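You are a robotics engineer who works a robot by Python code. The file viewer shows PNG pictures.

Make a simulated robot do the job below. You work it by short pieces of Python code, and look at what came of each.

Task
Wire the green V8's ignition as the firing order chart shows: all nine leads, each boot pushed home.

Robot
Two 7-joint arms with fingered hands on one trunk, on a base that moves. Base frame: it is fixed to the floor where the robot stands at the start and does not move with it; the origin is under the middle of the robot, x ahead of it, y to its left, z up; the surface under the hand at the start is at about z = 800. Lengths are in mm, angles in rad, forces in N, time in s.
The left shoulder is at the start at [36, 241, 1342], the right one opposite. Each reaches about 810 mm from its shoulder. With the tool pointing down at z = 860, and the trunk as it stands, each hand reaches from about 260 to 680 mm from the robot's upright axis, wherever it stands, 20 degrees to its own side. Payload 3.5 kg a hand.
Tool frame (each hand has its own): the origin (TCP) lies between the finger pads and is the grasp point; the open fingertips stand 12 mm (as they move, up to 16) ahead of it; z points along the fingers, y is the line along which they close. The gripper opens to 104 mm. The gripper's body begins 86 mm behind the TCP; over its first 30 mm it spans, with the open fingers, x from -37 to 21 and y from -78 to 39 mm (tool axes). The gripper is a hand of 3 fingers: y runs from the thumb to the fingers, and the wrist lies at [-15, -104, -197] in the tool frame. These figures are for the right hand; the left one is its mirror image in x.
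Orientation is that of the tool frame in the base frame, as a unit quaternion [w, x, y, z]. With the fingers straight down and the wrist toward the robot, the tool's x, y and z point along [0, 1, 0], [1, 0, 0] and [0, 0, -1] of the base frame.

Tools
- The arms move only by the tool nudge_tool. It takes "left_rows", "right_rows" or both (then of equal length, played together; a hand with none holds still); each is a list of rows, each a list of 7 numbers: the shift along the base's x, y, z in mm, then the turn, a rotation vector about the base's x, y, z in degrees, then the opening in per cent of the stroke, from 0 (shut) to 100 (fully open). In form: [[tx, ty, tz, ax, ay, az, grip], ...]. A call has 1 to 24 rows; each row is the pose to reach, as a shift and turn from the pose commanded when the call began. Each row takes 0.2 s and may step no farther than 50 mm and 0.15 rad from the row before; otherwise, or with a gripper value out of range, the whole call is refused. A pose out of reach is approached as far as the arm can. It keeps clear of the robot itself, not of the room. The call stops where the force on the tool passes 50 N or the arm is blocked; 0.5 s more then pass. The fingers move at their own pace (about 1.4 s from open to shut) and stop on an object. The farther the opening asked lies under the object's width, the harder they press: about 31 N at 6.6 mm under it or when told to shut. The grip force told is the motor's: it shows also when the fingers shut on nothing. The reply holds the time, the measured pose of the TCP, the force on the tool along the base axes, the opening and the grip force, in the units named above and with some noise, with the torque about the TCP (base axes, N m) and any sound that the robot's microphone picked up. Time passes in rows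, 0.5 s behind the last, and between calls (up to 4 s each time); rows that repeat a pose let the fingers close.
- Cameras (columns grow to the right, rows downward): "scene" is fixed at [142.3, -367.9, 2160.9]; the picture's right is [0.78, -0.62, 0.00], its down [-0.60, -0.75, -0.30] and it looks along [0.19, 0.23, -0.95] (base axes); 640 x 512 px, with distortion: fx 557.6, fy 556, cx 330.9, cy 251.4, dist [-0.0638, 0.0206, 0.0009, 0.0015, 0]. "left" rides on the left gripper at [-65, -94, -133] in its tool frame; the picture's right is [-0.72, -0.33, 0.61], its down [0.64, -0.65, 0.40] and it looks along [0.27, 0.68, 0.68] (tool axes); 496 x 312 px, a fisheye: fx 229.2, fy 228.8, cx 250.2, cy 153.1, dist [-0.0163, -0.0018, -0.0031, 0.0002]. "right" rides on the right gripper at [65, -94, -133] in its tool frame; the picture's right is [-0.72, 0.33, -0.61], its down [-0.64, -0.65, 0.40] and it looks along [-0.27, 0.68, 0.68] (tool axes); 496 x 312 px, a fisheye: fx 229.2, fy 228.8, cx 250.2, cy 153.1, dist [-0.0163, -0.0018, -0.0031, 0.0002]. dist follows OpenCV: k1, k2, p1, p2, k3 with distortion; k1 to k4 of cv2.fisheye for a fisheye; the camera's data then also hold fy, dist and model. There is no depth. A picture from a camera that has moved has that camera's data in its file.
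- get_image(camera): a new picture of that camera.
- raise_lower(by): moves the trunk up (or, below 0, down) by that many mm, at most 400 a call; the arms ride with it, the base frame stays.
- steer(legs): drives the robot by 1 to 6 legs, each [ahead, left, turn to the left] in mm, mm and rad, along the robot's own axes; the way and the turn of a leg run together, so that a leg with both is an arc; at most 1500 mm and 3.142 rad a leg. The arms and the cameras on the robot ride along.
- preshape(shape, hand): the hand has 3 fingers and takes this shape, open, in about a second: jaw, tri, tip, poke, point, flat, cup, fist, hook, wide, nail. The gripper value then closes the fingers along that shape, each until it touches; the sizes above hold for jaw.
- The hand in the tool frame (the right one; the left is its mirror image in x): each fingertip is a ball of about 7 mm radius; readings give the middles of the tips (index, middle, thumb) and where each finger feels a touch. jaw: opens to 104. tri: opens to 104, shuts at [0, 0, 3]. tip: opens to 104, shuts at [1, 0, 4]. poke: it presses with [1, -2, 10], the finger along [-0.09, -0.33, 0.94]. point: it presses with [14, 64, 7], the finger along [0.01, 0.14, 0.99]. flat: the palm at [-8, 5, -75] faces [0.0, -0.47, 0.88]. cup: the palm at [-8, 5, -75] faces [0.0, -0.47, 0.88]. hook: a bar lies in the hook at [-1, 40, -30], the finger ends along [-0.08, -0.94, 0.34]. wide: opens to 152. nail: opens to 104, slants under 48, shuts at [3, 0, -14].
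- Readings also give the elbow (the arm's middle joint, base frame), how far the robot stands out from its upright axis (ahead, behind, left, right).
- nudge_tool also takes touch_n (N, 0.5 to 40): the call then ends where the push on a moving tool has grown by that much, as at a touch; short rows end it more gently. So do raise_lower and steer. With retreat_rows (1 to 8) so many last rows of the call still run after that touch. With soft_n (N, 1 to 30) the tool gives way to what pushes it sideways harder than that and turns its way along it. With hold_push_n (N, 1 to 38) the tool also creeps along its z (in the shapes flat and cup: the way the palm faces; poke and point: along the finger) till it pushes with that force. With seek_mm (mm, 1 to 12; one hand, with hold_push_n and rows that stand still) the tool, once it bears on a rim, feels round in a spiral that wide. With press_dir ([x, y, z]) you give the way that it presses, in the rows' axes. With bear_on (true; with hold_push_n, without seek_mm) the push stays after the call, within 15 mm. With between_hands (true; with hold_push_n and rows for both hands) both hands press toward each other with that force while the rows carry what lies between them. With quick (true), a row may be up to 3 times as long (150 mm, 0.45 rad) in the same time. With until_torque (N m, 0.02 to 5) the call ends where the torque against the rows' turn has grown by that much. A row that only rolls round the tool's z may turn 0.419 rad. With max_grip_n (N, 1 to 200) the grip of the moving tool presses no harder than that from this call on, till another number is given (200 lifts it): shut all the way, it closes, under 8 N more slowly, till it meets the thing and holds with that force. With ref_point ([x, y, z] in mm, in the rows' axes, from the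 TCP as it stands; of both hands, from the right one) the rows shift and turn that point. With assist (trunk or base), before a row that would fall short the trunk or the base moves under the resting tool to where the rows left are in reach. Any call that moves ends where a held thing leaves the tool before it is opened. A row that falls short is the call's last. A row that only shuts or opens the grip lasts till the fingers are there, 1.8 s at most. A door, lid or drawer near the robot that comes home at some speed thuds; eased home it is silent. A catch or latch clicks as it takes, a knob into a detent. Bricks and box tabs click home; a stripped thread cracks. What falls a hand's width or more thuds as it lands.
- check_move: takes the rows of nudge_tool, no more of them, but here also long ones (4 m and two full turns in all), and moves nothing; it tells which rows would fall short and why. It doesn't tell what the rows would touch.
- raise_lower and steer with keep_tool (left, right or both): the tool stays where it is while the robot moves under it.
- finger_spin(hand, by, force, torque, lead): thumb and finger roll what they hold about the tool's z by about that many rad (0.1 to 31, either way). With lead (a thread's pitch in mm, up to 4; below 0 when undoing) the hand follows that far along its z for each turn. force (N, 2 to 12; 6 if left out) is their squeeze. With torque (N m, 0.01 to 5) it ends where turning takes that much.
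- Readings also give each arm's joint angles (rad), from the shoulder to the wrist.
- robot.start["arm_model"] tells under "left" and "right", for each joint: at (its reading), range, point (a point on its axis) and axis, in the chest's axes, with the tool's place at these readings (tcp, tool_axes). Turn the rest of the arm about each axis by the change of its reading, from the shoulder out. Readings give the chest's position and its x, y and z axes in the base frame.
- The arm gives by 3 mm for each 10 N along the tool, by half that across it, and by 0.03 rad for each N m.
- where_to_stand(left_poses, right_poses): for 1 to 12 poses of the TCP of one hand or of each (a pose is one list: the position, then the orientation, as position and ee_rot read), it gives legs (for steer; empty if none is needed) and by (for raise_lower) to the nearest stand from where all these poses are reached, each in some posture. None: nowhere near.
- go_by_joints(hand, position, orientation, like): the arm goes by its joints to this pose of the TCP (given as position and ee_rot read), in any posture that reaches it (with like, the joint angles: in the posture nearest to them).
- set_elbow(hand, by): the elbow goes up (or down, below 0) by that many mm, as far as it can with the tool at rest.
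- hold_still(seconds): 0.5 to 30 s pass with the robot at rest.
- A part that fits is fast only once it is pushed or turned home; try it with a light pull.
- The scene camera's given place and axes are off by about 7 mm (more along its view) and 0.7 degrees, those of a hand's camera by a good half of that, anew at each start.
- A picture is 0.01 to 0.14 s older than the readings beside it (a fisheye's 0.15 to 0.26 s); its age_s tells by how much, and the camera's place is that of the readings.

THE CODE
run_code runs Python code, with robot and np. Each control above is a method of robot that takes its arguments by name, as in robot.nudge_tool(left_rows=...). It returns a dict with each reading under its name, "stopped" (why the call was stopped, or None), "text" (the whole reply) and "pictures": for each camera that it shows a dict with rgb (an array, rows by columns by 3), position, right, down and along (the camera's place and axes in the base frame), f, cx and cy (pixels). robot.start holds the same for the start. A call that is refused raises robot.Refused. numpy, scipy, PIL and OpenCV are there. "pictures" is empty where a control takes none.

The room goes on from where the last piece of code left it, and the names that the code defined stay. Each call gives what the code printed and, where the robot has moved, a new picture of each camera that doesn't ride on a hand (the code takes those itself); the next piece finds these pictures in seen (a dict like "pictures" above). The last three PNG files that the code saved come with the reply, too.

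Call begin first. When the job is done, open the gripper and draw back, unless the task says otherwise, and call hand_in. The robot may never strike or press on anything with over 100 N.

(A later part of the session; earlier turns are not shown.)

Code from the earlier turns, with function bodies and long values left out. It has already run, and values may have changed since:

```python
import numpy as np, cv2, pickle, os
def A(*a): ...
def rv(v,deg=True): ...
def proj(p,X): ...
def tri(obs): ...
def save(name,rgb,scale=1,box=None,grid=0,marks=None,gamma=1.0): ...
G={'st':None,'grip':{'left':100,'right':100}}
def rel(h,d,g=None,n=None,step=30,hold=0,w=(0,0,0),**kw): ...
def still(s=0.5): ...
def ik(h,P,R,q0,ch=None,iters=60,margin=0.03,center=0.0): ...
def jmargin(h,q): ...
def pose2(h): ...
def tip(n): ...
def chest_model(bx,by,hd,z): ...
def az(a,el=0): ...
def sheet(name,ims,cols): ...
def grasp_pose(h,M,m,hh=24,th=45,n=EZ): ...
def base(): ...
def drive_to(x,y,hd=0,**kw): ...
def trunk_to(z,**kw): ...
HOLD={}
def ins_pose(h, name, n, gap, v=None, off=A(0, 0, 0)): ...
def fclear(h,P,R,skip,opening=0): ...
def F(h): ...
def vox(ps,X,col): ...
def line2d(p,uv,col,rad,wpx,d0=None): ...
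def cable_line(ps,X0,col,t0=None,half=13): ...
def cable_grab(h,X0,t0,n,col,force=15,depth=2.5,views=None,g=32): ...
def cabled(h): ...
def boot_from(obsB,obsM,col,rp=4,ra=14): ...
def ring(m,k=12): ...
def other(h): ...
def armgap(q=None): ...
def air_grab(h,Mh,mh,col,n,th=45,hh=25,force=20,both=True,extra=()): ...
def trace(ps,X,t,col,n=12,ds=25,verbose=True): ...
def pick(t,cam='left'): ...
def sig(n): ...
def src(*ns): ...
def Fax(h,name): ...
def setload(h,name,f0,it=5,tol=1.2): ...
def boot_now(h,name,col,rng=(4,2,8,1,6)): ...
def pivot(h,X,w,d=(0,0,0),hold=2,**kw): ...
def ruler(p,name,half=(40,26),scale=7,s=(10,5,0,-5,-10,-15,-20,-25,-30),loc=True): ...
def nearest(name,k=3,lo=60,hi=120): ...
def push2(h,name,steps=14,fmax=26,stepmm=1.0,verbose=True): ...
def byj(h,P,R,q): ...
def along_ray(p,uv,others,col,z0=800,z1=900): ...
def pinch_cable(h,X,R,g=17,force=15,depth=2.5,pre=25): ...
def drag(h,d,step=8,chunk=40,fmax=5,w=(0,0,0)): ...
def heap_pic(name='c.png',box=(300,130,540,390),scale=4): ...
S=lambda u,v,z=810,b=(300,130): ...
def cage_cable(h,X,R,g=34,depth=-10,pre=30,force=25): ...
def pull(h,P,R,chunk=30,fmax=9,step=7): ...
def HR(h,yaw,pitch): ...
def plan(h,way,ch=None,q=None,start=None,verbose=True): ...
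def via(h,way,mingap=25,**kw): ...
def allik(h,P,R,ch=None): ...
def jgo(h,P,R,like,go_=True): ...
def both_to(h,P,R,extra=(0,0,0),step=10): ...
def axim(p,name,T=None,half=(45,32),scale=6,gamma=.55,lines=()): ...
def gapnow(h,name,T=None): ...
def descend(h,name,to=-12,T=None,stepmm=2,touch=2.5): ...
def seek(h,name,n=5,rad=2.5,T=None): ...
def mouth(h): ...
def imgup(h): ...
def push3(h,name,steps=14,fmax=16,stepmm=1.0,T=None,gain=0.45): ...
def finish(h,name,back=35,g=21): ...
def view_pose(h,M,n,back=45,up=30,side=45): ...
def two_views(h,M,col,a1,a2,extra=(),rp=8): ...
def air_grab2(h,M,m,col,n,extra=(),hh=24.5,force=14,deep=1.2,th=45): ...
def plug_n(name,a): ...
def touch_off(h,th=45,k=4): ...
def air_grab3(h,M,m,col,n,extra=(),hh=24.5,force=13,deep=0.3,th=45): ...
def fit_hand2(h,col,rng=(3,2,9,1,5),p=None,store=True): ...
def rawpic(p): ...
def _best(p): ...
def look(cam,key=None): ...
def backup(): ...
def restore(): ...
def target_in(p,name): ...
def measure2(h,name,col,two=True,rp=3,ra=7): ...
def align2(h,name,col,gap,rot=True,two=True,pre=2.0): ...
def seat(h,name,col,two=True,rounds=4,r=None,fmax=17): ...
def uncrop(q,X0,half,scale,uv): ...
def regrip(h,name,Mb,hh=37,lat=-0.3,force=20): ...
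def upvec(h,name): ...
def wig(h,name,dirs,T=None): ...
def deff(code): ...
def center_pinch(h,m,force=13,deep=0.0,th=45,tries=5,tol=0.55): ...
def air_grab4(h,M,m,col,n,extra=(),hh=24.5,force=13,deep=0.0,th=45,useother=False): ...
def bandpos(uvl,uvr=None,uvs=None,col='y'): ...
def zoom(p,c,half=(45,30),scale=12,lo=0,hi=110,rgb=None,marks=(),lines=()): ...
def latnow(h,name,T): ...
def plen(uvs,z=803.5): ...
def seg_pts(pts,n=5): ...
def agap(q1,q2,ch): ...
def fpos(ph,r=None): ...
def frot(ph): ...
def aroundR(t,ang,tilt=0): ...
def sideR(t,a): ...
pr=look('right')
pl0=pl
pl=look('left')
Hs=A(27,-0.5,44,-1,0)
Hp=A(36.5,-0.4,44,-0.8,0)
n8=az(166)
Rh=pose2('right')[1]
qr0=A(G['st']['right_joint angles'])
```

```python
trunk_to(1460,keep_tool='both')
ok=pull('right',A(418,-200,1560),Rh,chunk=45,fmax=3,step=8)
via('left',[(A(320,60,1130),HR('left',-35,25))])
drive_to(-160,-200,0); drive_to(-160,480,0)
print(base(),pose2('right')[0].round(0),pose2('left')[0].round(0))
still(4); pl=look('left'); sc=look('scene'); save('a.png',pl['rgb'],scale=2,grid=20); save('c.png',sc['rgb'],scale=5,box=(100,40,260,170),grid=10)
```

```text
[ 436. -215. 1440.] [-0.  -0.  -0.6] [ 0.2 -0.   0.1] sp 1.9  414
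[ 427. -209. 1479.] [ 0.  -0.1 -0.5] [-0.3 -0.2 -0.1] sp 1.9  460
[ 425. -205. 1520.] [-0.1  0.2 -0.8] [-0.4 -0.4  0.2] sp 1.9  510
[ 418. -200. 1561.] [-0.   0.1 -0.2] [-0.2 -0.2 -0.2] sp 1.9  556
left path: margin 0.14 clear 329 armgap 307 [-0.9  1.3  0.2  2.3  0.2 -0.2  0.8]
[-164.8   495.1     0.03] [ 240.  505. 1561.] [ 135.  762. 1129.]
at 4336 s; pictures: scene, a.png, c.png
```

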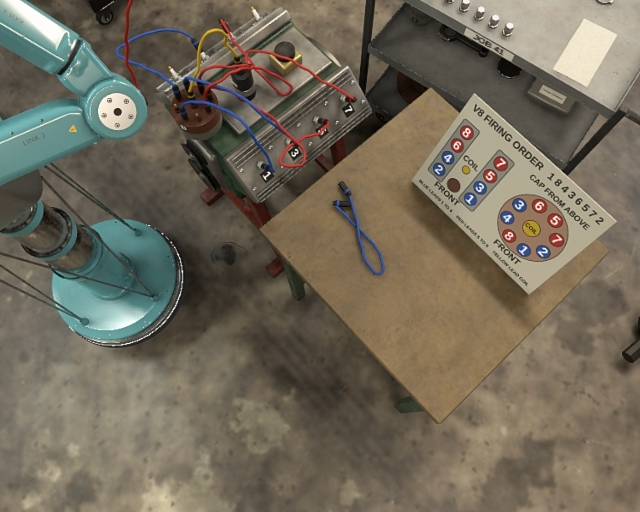

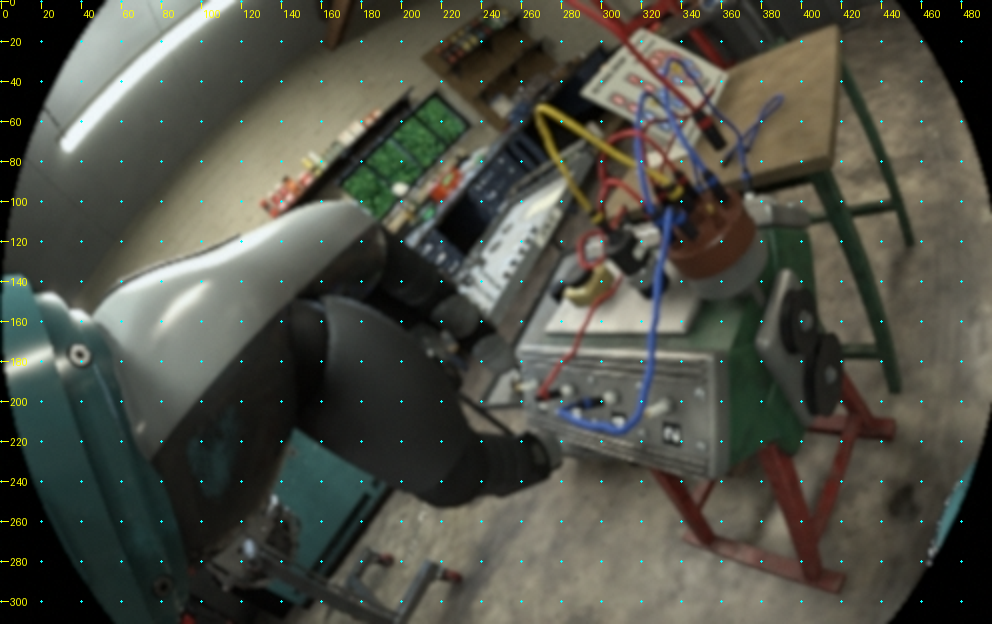

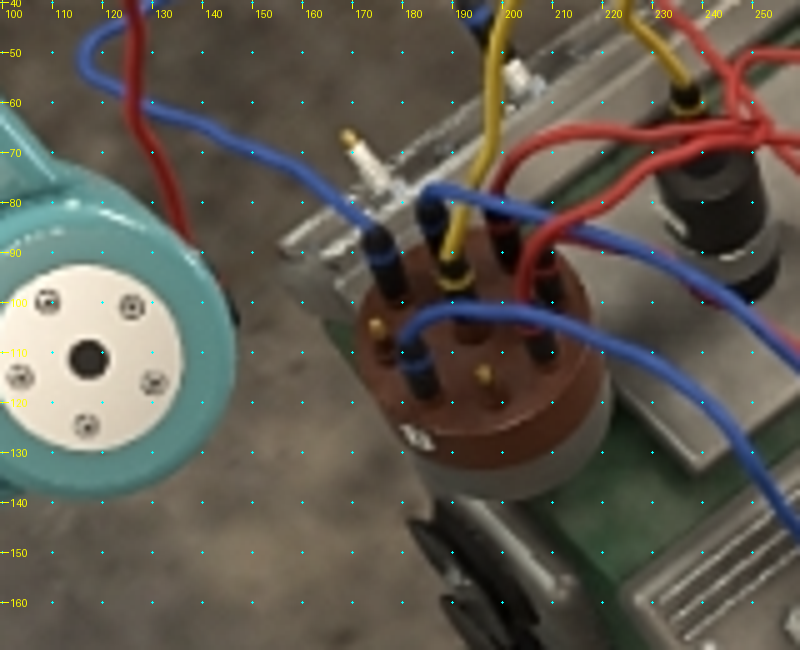

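```python
Xb,res=tri([(pl,(352,61)),(sc,(141,96))]); print(Xb,res, proj(pl,A(232,452,1060)))
Mq=(Xb+A(0,0,-26)) if np.abs(res).max()<4 else A(232,452,1034)
M,m,ps=close_views('left',Mq,'r',125,166,wait=4)
```

```text
[ 234.63  450.65 1066.82] [[-0.4   0.09]
 [-0.17  0.45]] [[354.49  63.98]]
left path: margin 0.22 clear 224 armgap 307 [ 1.3  0.6 -1.9  1.7 -0.7  0.5  0.7]
left path: margin 0.34 clear 227 armgap 261 [ 1.3  0.4 -2.1  2.1 -0.1 -0.7  0.5]
mouth [ 234.5  452.7 1037.3] [ 0.01 -0.02 -1.  ] 38.7
at 4352 s; pictures: scene, a.png
```

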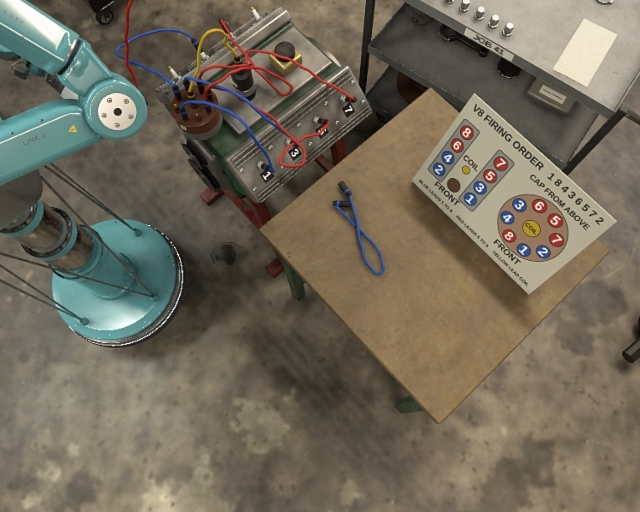

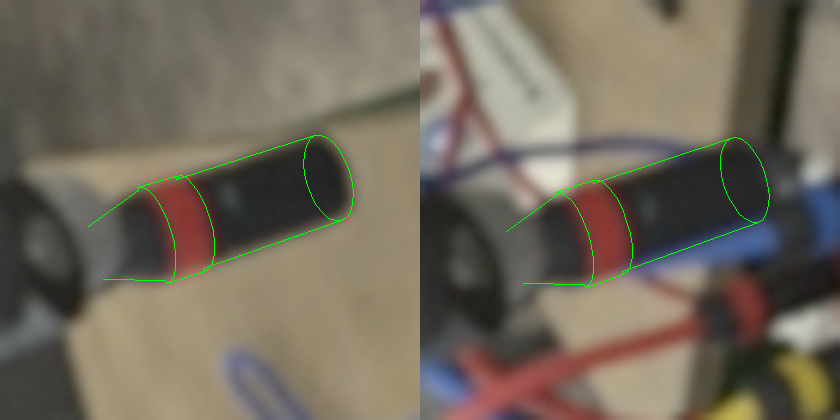

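```python
r=air_grab4('left',M,A(0,0,-1.),'r',n8,extra=ps,hh=27,force=11,th=44,top=0)
print(HOLD['left'],F('left'),F('right'))
```

```text
left path: margin 0.45 clear 197 armgap 279 [ 1.3  0.4 -2.1  2.  -0.1 -0.6  0.5]
boot [ 234.5  452.7 1037.1] (326.7, -89.6) score 39.1 in tool [27.3 -0.6 43.6 -0.3  0.2]
4 left w 11.3 gf 4.5 tips [[-0.8, 13.0, 4.0], [9.3, -3.0, -52.5], [-0.4, -15.7, 3.0]] touch [[-1.8, 8.3, 3.1], None, [0.3, -9.1, 2.5]]
  touch offset 0.37
8 left w 9.9 gf 8.3 tips [[-0.8, 12.0, 4.0], [9.3, -2.6, -57.5], [-1.4, -13.8, 3.5]] touch [[-1.2, 7.0, 3.4], None, [-1.4, -8.7, 2.0]]
11 left w 10.7 gf 10.9 tips [[-0.8, 12.0, 4.0], [8.3, -1.8, -58.0], [0.1, -14.1, 2.8]] touch [[-1.3, 7.5, 4.1], None, [0.1, -7.9, 2.8]]
  full: offset 0.50 gf 11.3
left hold [28.4 -0.5 48.1 -0.8 -1.1] gf 11.3
[28.36 -0.48 48.14 -0.75 -1.09] [ 0.    0.57 -0.53] [-0.27  0.15 -0.23]
at 4363 s; pictures: scene, a.png
```

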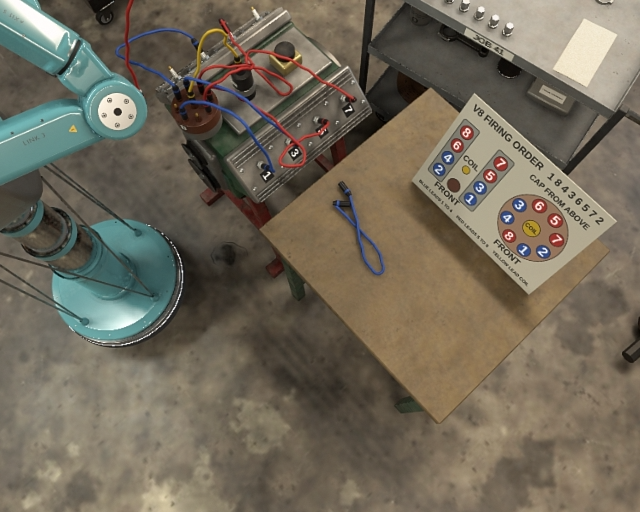

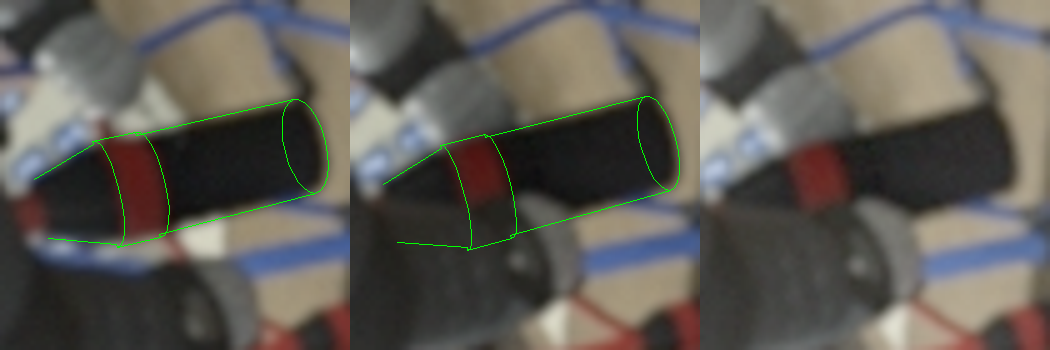

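```python
rel('left',(0,0,0),g=0,hold=1,max_grip_n=9)
P,R=ins_pose('left','c8',n8,50); both_to('left',P,R,extra=(0,0,-6))
P,R=ins_pose('left','c8',n8,22); both_to('left',P,R)
H0=HOLD['left'].copy()
r=measure2('left','c8','r',two=False); T=r['T']; print(T-tip('c8'),F('left'),F('right'))
pl=look('left')
sheet('a.png',r['ims'],1); save('b.png',pl['rgb'],scale=2)
```

```text
hold [28.  -0.5 51.8 -1.1 -4.5] score 28 | lat [0.4 0.9 0. ] gap 21.6 tilt 4.8 [(0, False)]  [-0. -0.  0.]
[0. 0. 0.] [-0.12  0.02 -0.24] [ 0.02 -0.21 -0.85]
at 4368 s; pictures: scene, a.png, b.png
```

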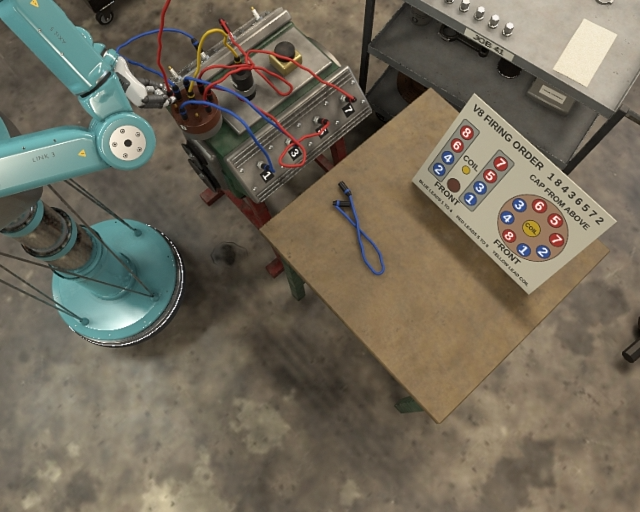

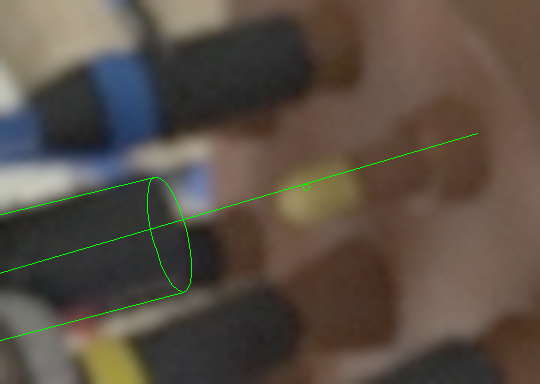

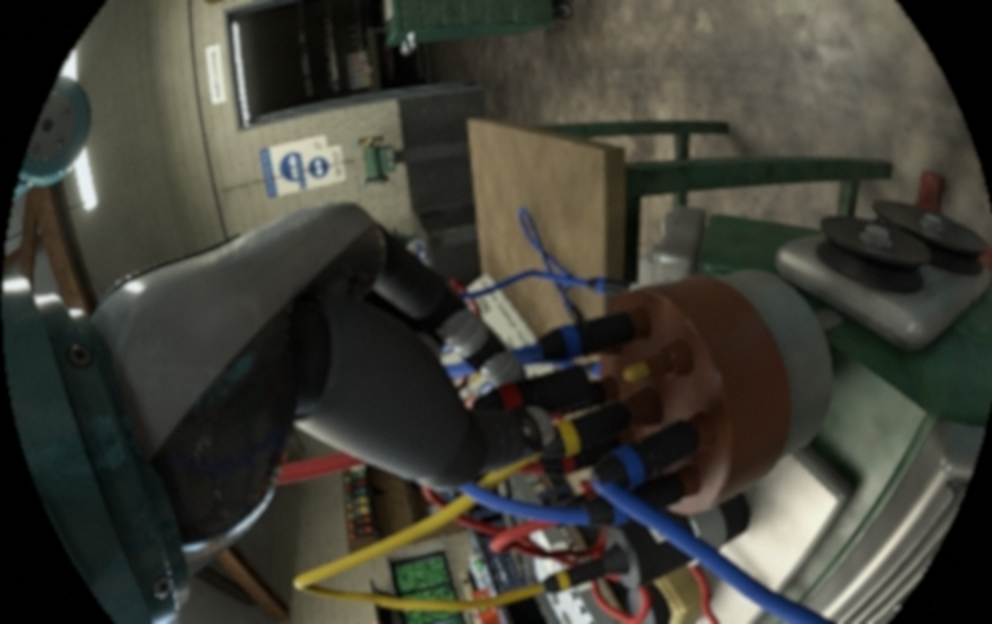

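```python
deff('''
def brassT(p,name,rad=7):
    a=np.asarray(p['rgb']).astype(float); u0=proj(p,tip(name))[0]; x0,y0=int(round(u0[0])),int(round(u0[1]))
    for it in range(3):
        w=a[y0-rad:y0+rad+1,x0-rad:x0+rad+1]; c=w[...,1]-w[...,2]-0.15*w[...,0]; c=np.maximum(c-0.45*c.max(),0)
        yy,xx=np.mgrid[y0-rad:y0+rad+1,x0-rad:x0+rad+1]; u=A((c*xx).sum()/c.sum(),(c*yy).sum()/c.sum()); x0,y0=int(round(u[0])),int(round(u[1]))
    r=ray(p,u); o=A(p['position']); return o+r*((tip(name)-o)@r),u,u0
''')
T,u,u0=brassT(pl,'c8'); print(T-tip('c8'),u,u0)
HOLD['left']=(H0+HOLD['left'])/2
_=look2('left','c8',T,'r',fit=False,oth=False,lo=5,hi=110)
```

```text
[ 0.4   1.08 -0.92] [317.16 185.55] [315.61 184.69]
lat [ 0.8 -1.5  0. ] gap 22.5 tilt 2.3 [-0.02  0.03  0.  ]
at 4368 s; pictures: scene, a.png
```

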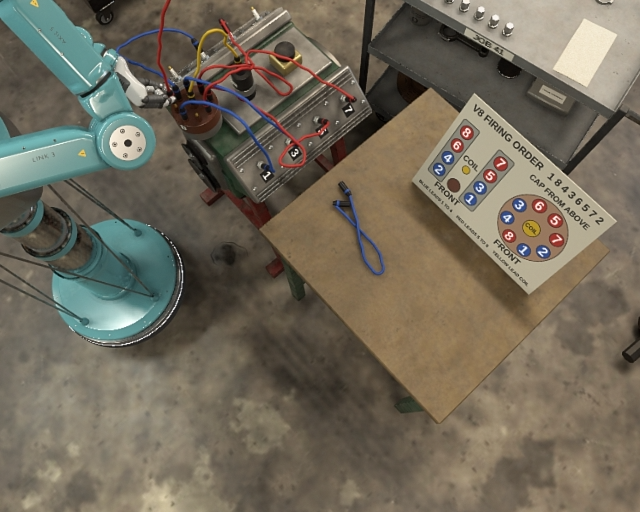

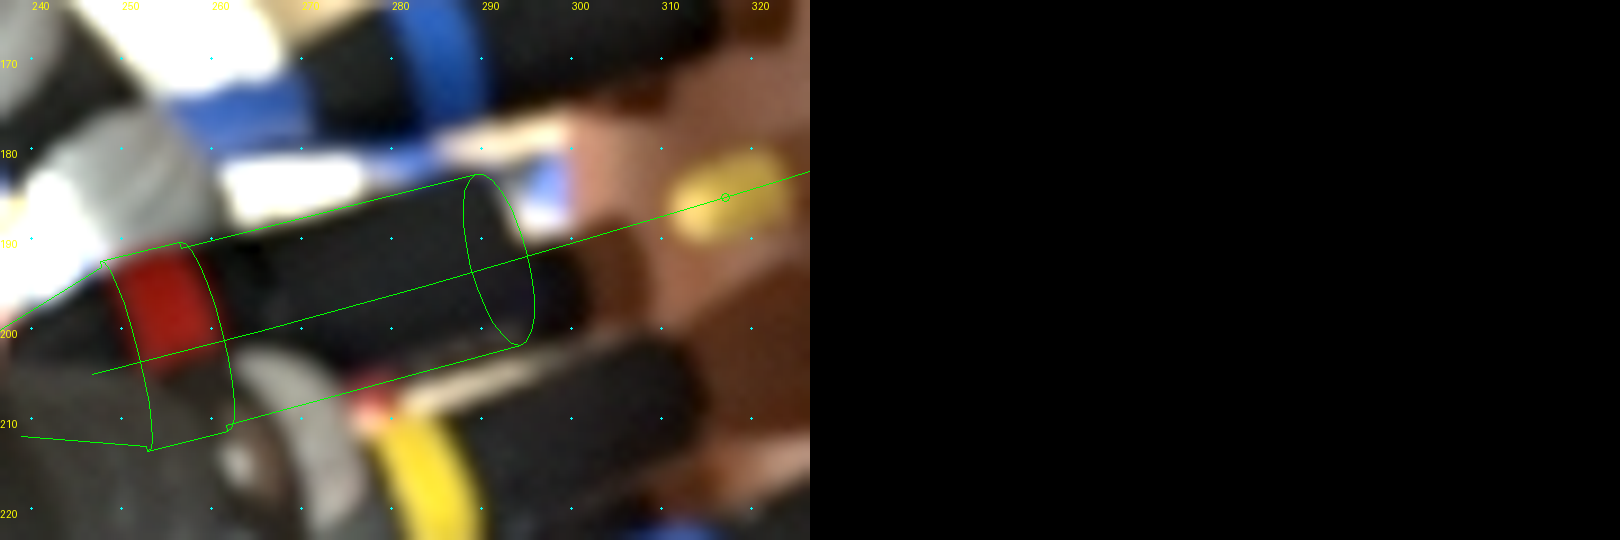

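```python
rel('right',A(0,0,-15),n=2)
put_over('left','c8',T,7,0.8)
H1=HOLD['left'].copy()
r=measure2('left','c8','r',two=False); print(r['T']-tip('c8'),F('left'),F('right'))
T2,u,u0=brassT(r['ps'][0],'c8'); print(T2-tip('c8'))
H2=HOLD['left'].copy(); HOLD['left']=H1.copy()
_=look2('left','c8',T,'r',fit=False,oth=False,lo=5,hi=110)
```

```text
turn [-1.6 -1.   0. ] shift [ -0.8   1.5 -15.5]
hold [28.1 -0.8 51.4 -0.8 -0.7] score 31 | lat [-1.7  0.8  0. ] gap 7.5 tilt 2.4 [(0, False)]  [-0. -0.  0.]
[0. 0. 0.] [ 0.   -0.18 -0.42] [ 0.13  0.35 -0.9 ]
[-0.1  0.3 -0.7]
lat [-1.   0.3  0. ] gap 8.1 tilt 0.8 [-0.01  0.01  0.  ]
at 4371 s; pictures: scene, a.png
```

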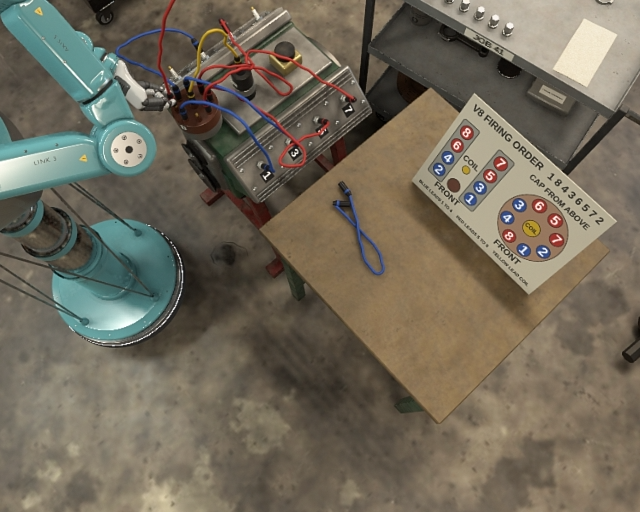

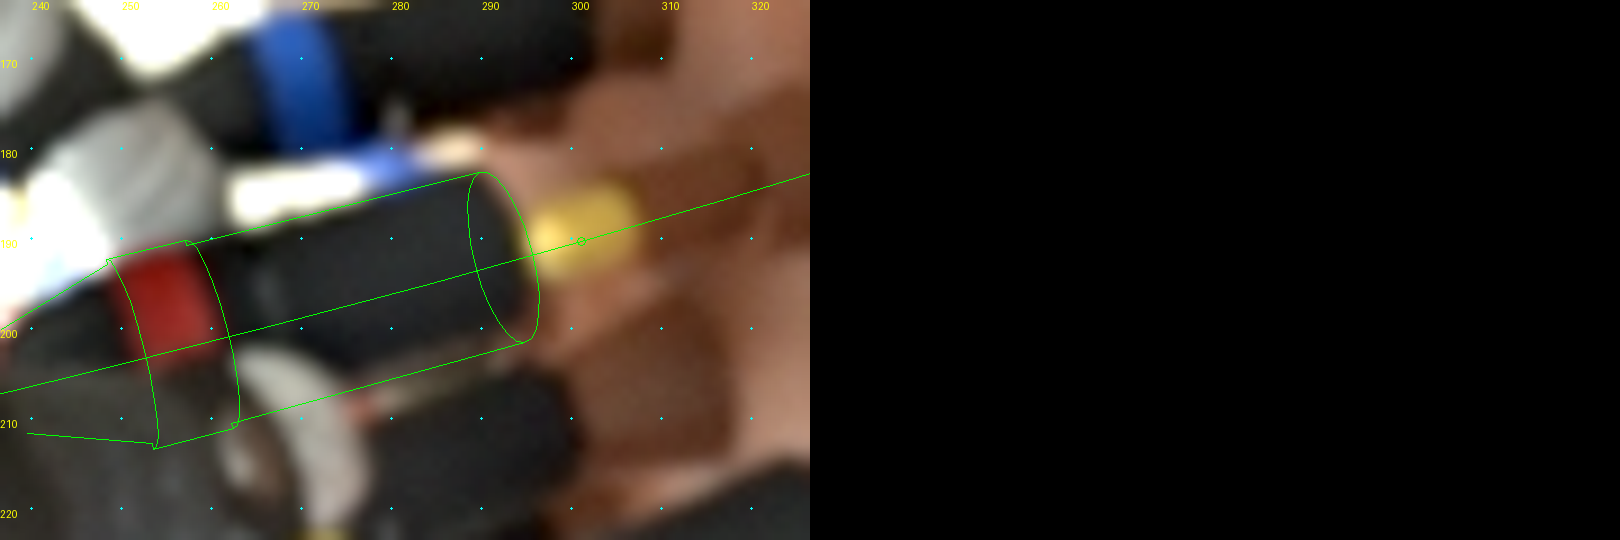

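```python
T=T2; HOLD['left']=(H1+H2)/2
rel('right',A(0,0,-17),n=2)
put_over('left','c8',T,5,0.6)
descend('left','c8',to=-11,T=T)
print(pinch_lat('left','c8',T),F('left'),F('right'))
_=look2('left','c8',T,'r',fit=False,oth=False,lo=5,hi=110)
```

```text
turn [ 0.1 -0.7  0. ] shift [ 0.8 -1.3 -2.8]
  gap -7.4 F 3.7 [0.  0.8 0. ]
descend ends at gap -7.4
(array([ 0.38, -0.85,  0.  ]), np.float64(20.275482217789545)) [0.04 0.83 3.69] [ 0.4  -0.29 -0.78]
lat [ 0.9 -1.2  0. ] gap -7.4 tilt 0.4 [-0.01 -0.    0.  ]
at 4379 s; pictures: scene, a.png
```

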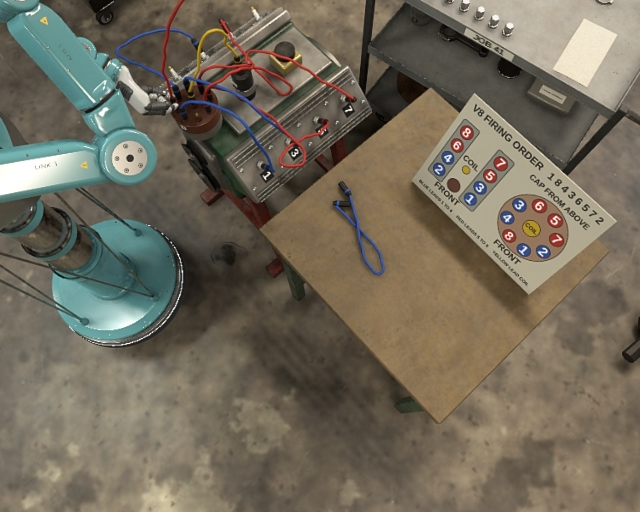

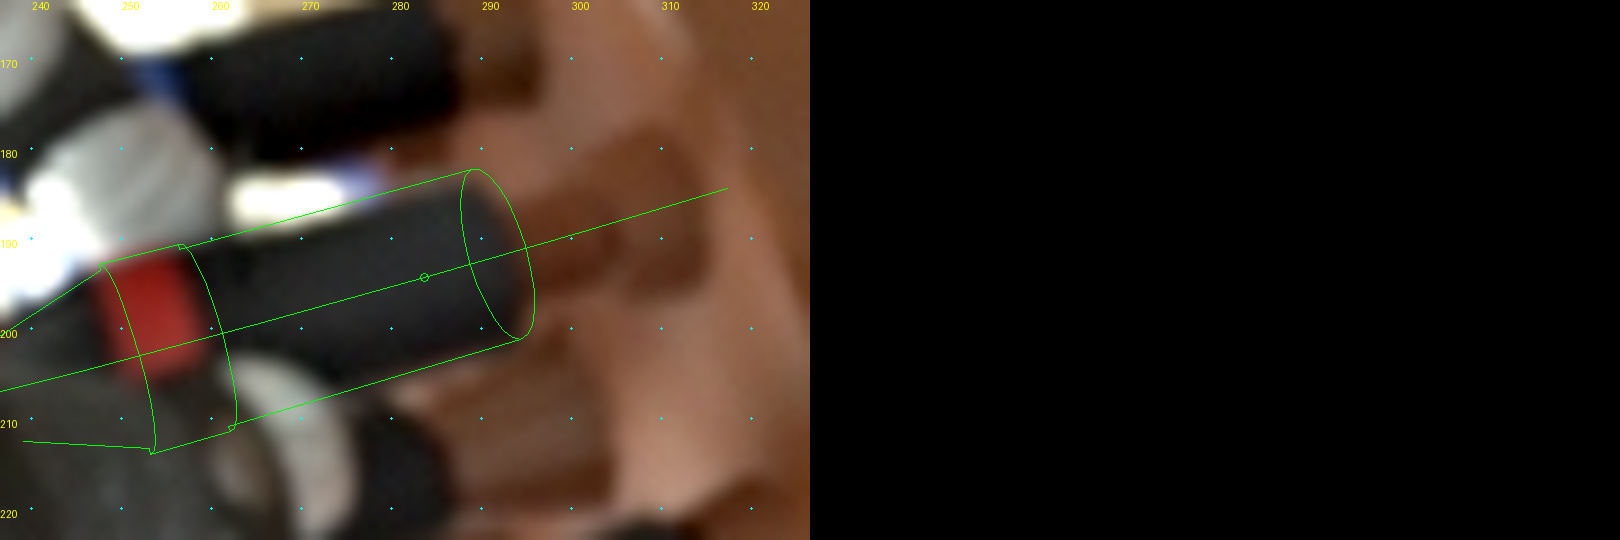

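```python
push3('left','c8',steps=7,fmax=7,T=T)
print(pinch_lat('left','c8',T),F('right'))
_=look2('left','c8',T,'r',fit=False,oth=False,lo=5,hi=110)
```

```text
1 gap -7.7 [0.3 0.4 0. ] F 3.4 [-0.4  0.8  0. ]  12.8 [-0.2, -13.4, 1.9]
 2 gap -8.1 [0.  0.6 0. ] F 4.5 [-0.2  0.3  0. ]  12.9 [-0.2, -13.4, 1.9]
 3 gap -8.7 [0.3 0.3 0. ] F 6.1 [-0.1  0.4  0. ]  11.2 [-0.1, -13.2, 3.2]
 4 gap -10.4 [ 0.8 -0.8  0. ] F 5.0 [0.2 0.7 0. ]  10.9 [-0.3, -13.9, 2.3]
 5 gap -10.7 [0.7 0.1 0. ] F 7.2 [-0.2  1.4  0. ]  10.9 [-0.3, -13.9, 2.3]
 6 gap -10.7 [0.3 0.1 0. ] F 6.8 [0.2 1.6 0. ]  10.9 [-0.3, -13.9, 2.3]
 7 gap -11.5 [1.4 1.4 0. ] F 8.3 [-0.3  0.6  0. ]  10.7 [-0.5, -13.2, 2.8]
(array([1.32, 0.23, 0.  ]), np.float64(16.202972423077654)) [ 0.26  0.31 -0.95]
lat [1.8 0.2 0. ] gap -12.0 tilt 0.3 [-0. -0.  0.]
at 4385 s; pictures: scene, a.png
```

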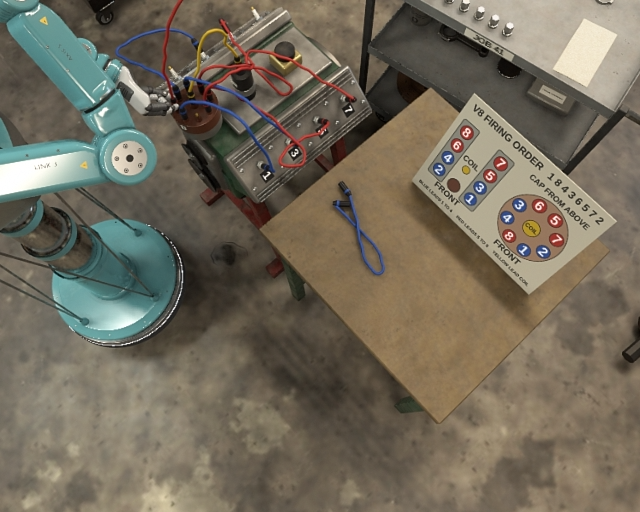

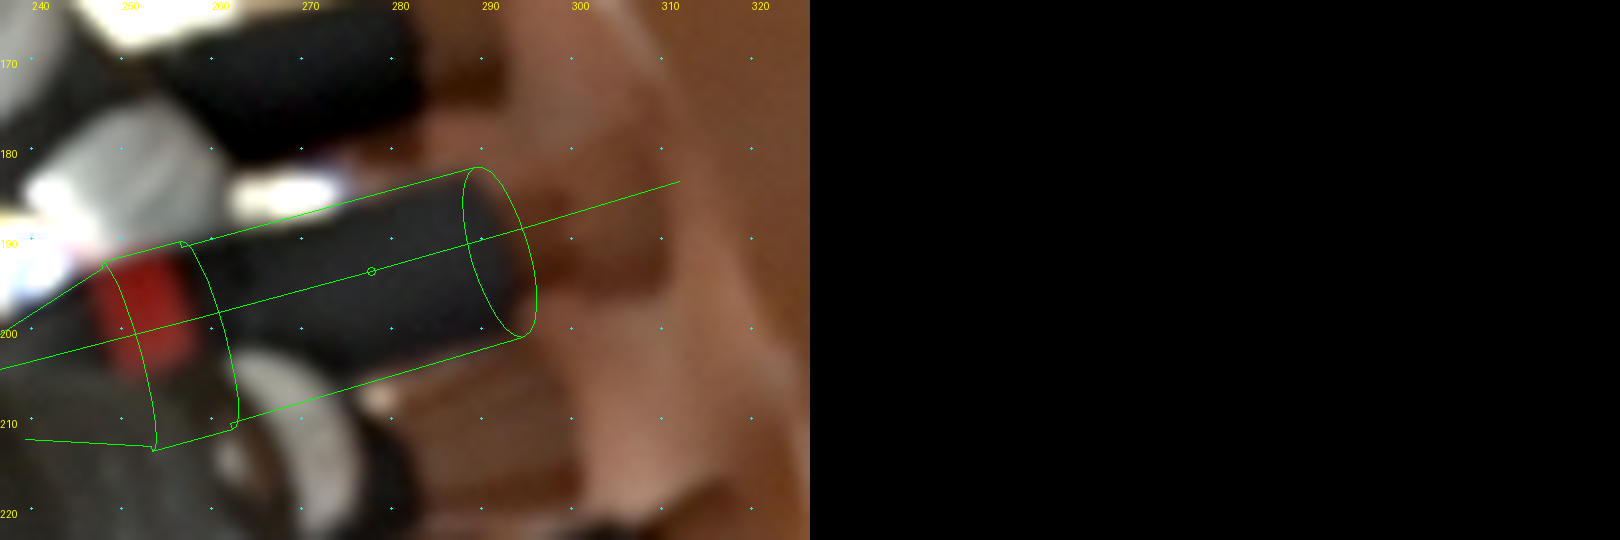

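```python
T=T+A(0.8,0.4,0)
rel('right',A(0,0,-8),n=1)
regrip2('left','c8','r',T,n8,th=47,g=18)
print(F('left'),F('right'),G['st']['left_grip_force'])
if G['st']['left_grip_force']>17:
    res=push2('left','c8',steps=18,fmax=19.5); print(res)
_=look2('left','c8',T,'r',fit=False,oth=False,lo=5,hi=110)
```

```text
free boot: gap -10.6 lat [ 1.  -0.9  0. ] tilt 2.5 [-0.12  0.    0.19]
open [ 0.2 -0.4  0.1]
6 left w 9.4 gf 6.1 tips [[-0.8, 11.9, 4.0], [8.3, -2.9, -52.7], [0.7, -14.3, 2.7]] touch [[-1.0, 6.8, 3.9], None, [0.2, -8.5, 2.8]]
20 left w 9.5 gf 20.0 tips [[-1.1, 11.4, 4.3], [8.3, -2.1, -58.4], [-0.7, -12.5, 3.4]] touch [[-1.4, 6.4, 4.3], None, [0.3, -9.2, 3.8]]
(-0.04, array([ 0.12, -0.79,  0.  ]))
[ 0.12 -0.79 -0.04] [-0.16 -0.13 -0.46] 20.0
 1 went 0.3 [ 1.1 -0.   0. ] F 1.4 [-1.   0.8  0. ]  9.3 20.0 [0.4, -12.9, 3.2]
 2 went 1.3 [1.  0.5 0. ] F 2.4 [-0.1  0.3  0. ]  9.3 19.8 [0.4, -12.9, 3.2]
 3 went 1.2 [0.2 0.3 0. ] F 3.8 [0.  0.1 0. ]  9.2 20.1 [0.4, -12.9, 3.2]
 4 went 1.2 [0.4 0.1 0. ] F 4.6 [0.1 0.  0. ]  9.2 20.1 [0.4, -12.9, 3.2]
 5 went 0.5 [1.4 0.7 0. ] F 6.6 [-0.7 -0.4  0. ]  9.3 20.2 [0.4, -12.9, 3.2]
 6 went 0.5 [1.  0.5 0. ] F 8.2 [-0.4 -0.5  0. ]  9.3 20.1 [0.4, -12.9, 3.2]
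 7 went 1.5 [2.5 0.4 0. ] F 10.0 [-0.8 -0.   0. ]  9.3 19.9 [1.5, -12.9, 3.3]
 8 went 2.2 [ 1.1 -0.3  0. ] F 12.8 [-0.9  0.1  0. ]  9.2 20.2 [-0.2, -12.9, 3.7]
 9 went 2.7 [ 0.6 -0.4  0. ] F 13.2 [-0.4  0.7  0. ]  9.2 19.5 [-0.2, -12.9, 3.7]
10 went 3.4 [ 1.2 -0.1  0. ] F 13.8 [-0.9  0.6  0. ]  9.2 19.8 [1.3, -13.2, 3.0]
11 went 4.8 [ 1.7 -0.   0. ] F 14.8 [-0.8  0.7  0. ]  9.7 20.1 [0.6, -13.2, 2.3]
12 went 6.1 [1.8 0.  0. ] F 12.0 [-0.4  0.5  0. ] snap 9.7 20.3 [0.6, -13.2, 2.3]
snap
lat [ 0.6 -0.9  0. ] gap -17.1 tilt 0.4 [ 0.01 -0.    0.  ]
at 4404 s; pictures: scene, a.png
```

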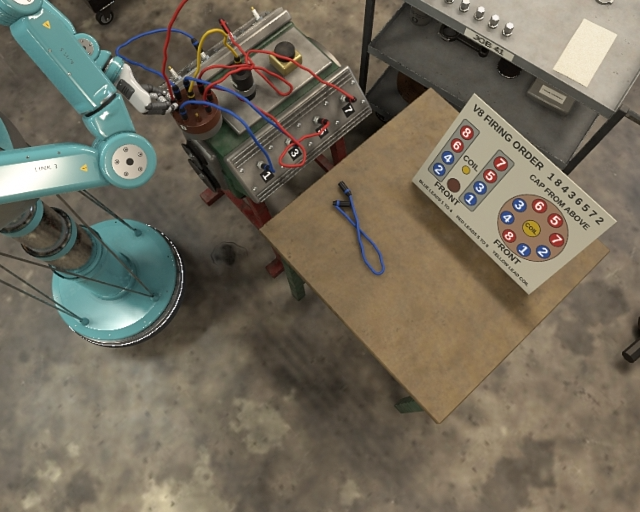

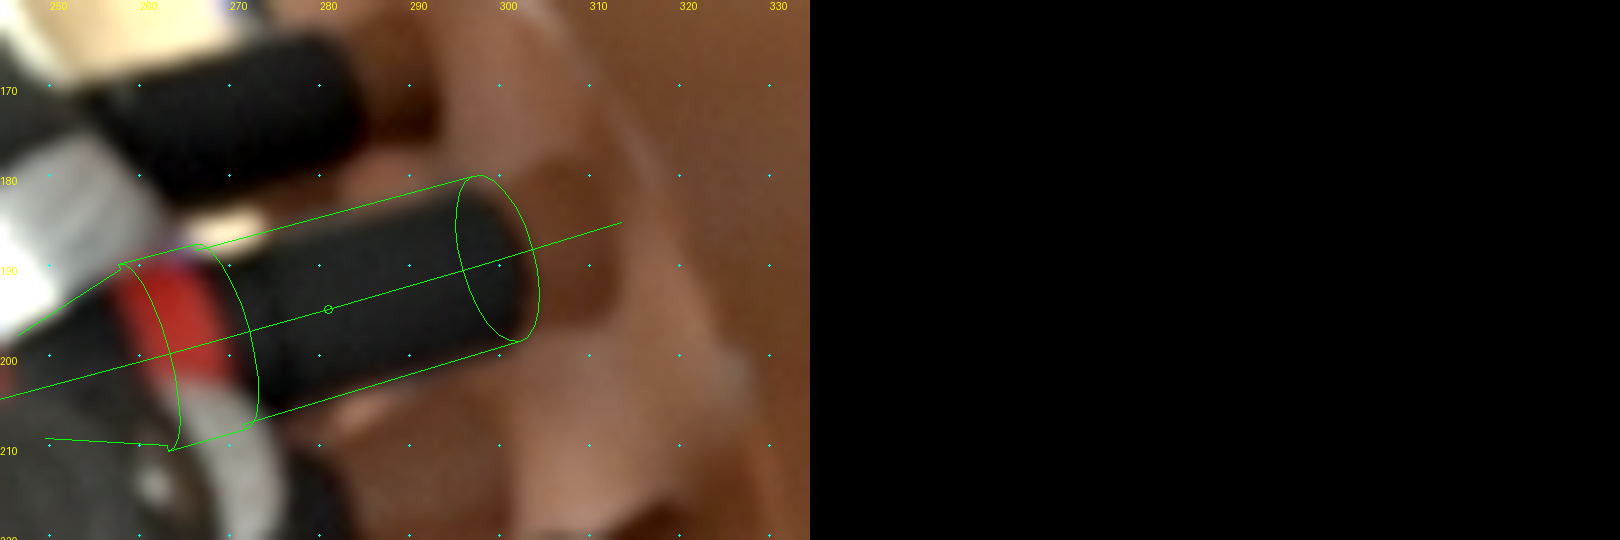

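```python
push2('left','c8',steps=3,fmax=16)
finish2('left','c8',back=45,g=19)
pl=look('left')
sheet('a.png',[ruler(pl,k,loc=False) for k in ('c8','c4','c1','c3')],2)
save('b.png',pl['rgb'],scale=5,box=(240,110,420,290),gamma=0.7)
```

```text
1 went 0.0 [0. 0. 0.] F 12.1 [-0.6  0.8  0. ]  9.7 20.0 [0.6, -13.2, 2.3]
 2 went 0.1 [-0.5 -0.5  0. ] F 12.6 [-1.2  0.6  0. ]  9.7 20.1 [0.6, -13.2, 2.3]
 3 went 0.7 [-0.9 -0.4  0. ] F 14.0 [-0.8  0.9  0. ]  9.7 20.1 [0.6, -13.2, 2.3]
home push 20.5
pull 0.0 
pull -0.1 
released None [0.3 0.3 0.1]
at 4418 s; pictures: scene, a.png, b.png
```

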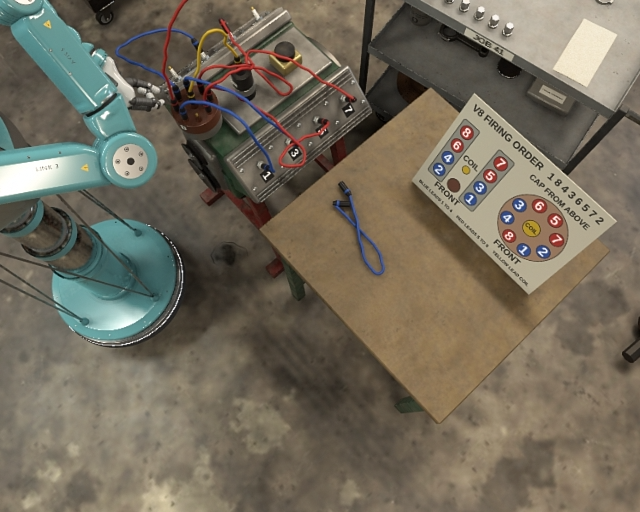

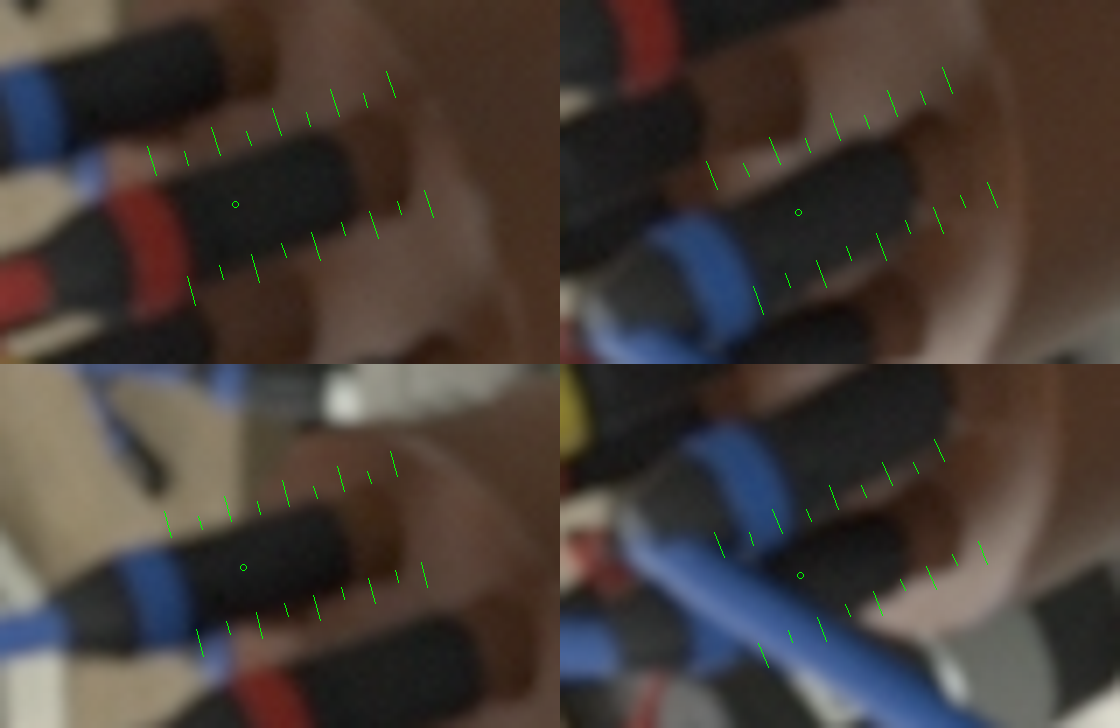

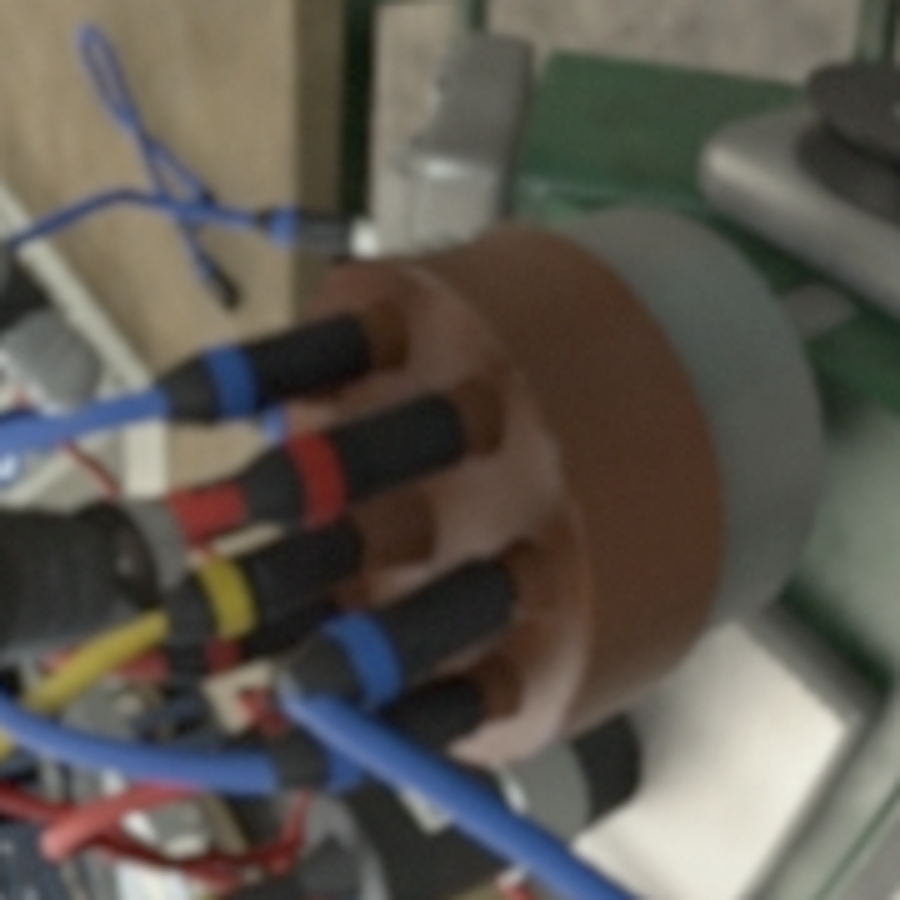

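```python
P,R=pose2('left'); rel('left',-R[:,2]*60,n=7,touch_n=2.5,max_grip_n=200,g=28); print(F('left'))
via('left',[(A(230,620,1150),R),(A(300,800,1150),HR('left',-10,30))])
ok=pull('right',A(400,540,1400),rv(az(15)*25)@HR('right',15,35),chunk=45,fmax=3,step=10)
trunk_to(1380,keep_tool='both')
drive_to(-20,600,0,keep_tool='right')
print(base(),pose2('left')[0].round(0),F('right'))
ok=pull('right',A(500,570,1280),rv(az(5)*10)@HR('right',5,28),chunk=45,fmax=3,step=10)
print(np.round(G['st']['right_joint angles'],2))
pl=look('left');pr=look('right'); sheet('a.png',[pl['rgb'],pr['rgb']],2)
```

```text
[-0.7  0.4 -0.1]
left path: margin 0.34 clear 194 armgap 274 [ 0.2  1.2 -0.7  2.1 -0.1 -0.6  1.2]
[ 334.  515. 1447.] [ 0.4 -0.2 -0.6] [-0.3 -0.  -0. ] sp 1.9  397
[ 368.  528. 1422.] [-0.   0.5 -0.7] [ 0.6 -0.  -0.1] sp 1.9  390
[ 402.  539. 1400.] [ 0.4  0.8 -0.6] [-0.   0.3 -0.2] sp 1.9  386
[-22.9  593.2   -0.01] [ 455.  888. 1149.] [-0.13 -0.21 -0.34]
[ 427.  545. 1368.] [ 0.4 -0.2 -0.6] [-0.2  0.2 -0.2] sp 1.9  278
[ 449.  557. 1341.] [ 0.4 -0.1 -0.6] [ 0.   0.2 -0.5] sp 1.9  269
[ 477.  562. 1309.] [-0.2  0.1 -0.6] [0.2 0.2 0.1] sp 1.9  260
[ 500.  570. 1282.] [ 0.2  0.6 -0.6] [-0.   0.3 -0.3] sp 1.9  256
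[ 1.11  0.32 -0.96  2.04  0.22 -1.61  1.14]
at 4452 s; pictures: scene, a.png
```

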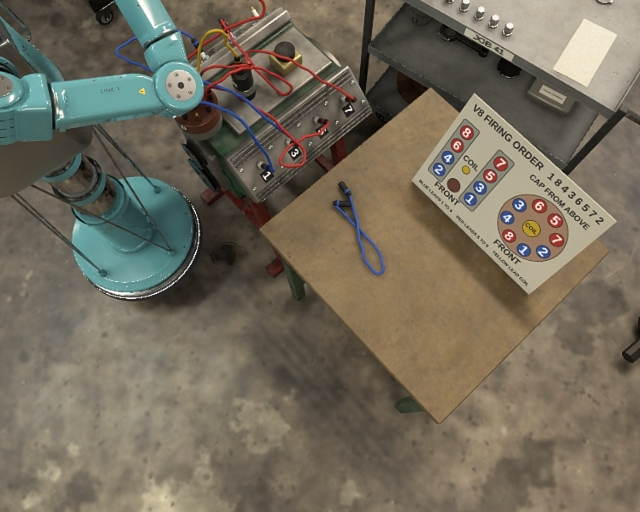

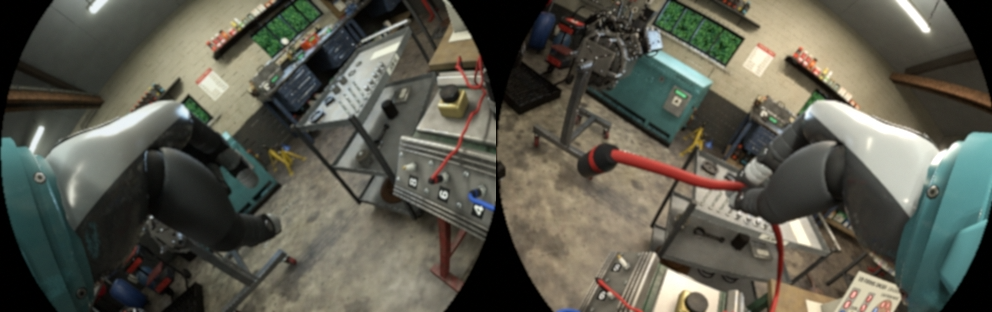

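```python
trunk_to(1300,keep_tool='both')
drive_to(15,655,0,keep_tool='right')
ok=pull('right',A(575,625,1170),rv(az(0)*-8)@HR('right',0,20),chunk=45,fmax=3,step=10)
trunk_to(1230,keep_tool='both')
print(base(),G['st']['right_elbow'],pose2('left')[0].round(0))
via('left',[(A(520,900,1150),HR('left',-40,25))])
still(2)
pl=look('left');pr=look('right'); sc=look('scene'); save('a.png',pl['rgb'],scale=2,grid=20); save('b.png',pr['rgb'],scale=2,grid=20)
```

```text
[ 520.  584. 1253.] [ 0.  -0.1 -0.1] [0.2 0.1 0.3] sp 1.9  189
[ 536.  600. 1224.] [ 0.5 -0.  -0.5] [-0.2  0.2 -0. ] sp 1.9  183
[ 555.  610. 1198.] [-0.2  0.2 -0.3] [ 0.4 -0.1  0.1] sp 1.9  179
[ 576.  624. 1170.] [-0.   0.  -0.2] [ 0.3 -0.3  0. ] sp 2.3  173
[ 16.6 658.1  -0. ] [367.7, 396.9, 1174.5] [ 492.  951. 1149.]
left path: margin 0.26 clear 432 armgap 175 [ 1.6  1.3 -1.3  2.1  1.6 -0.7  0. ]
at 4471 s; pictures: scene, a.png, b.png
```

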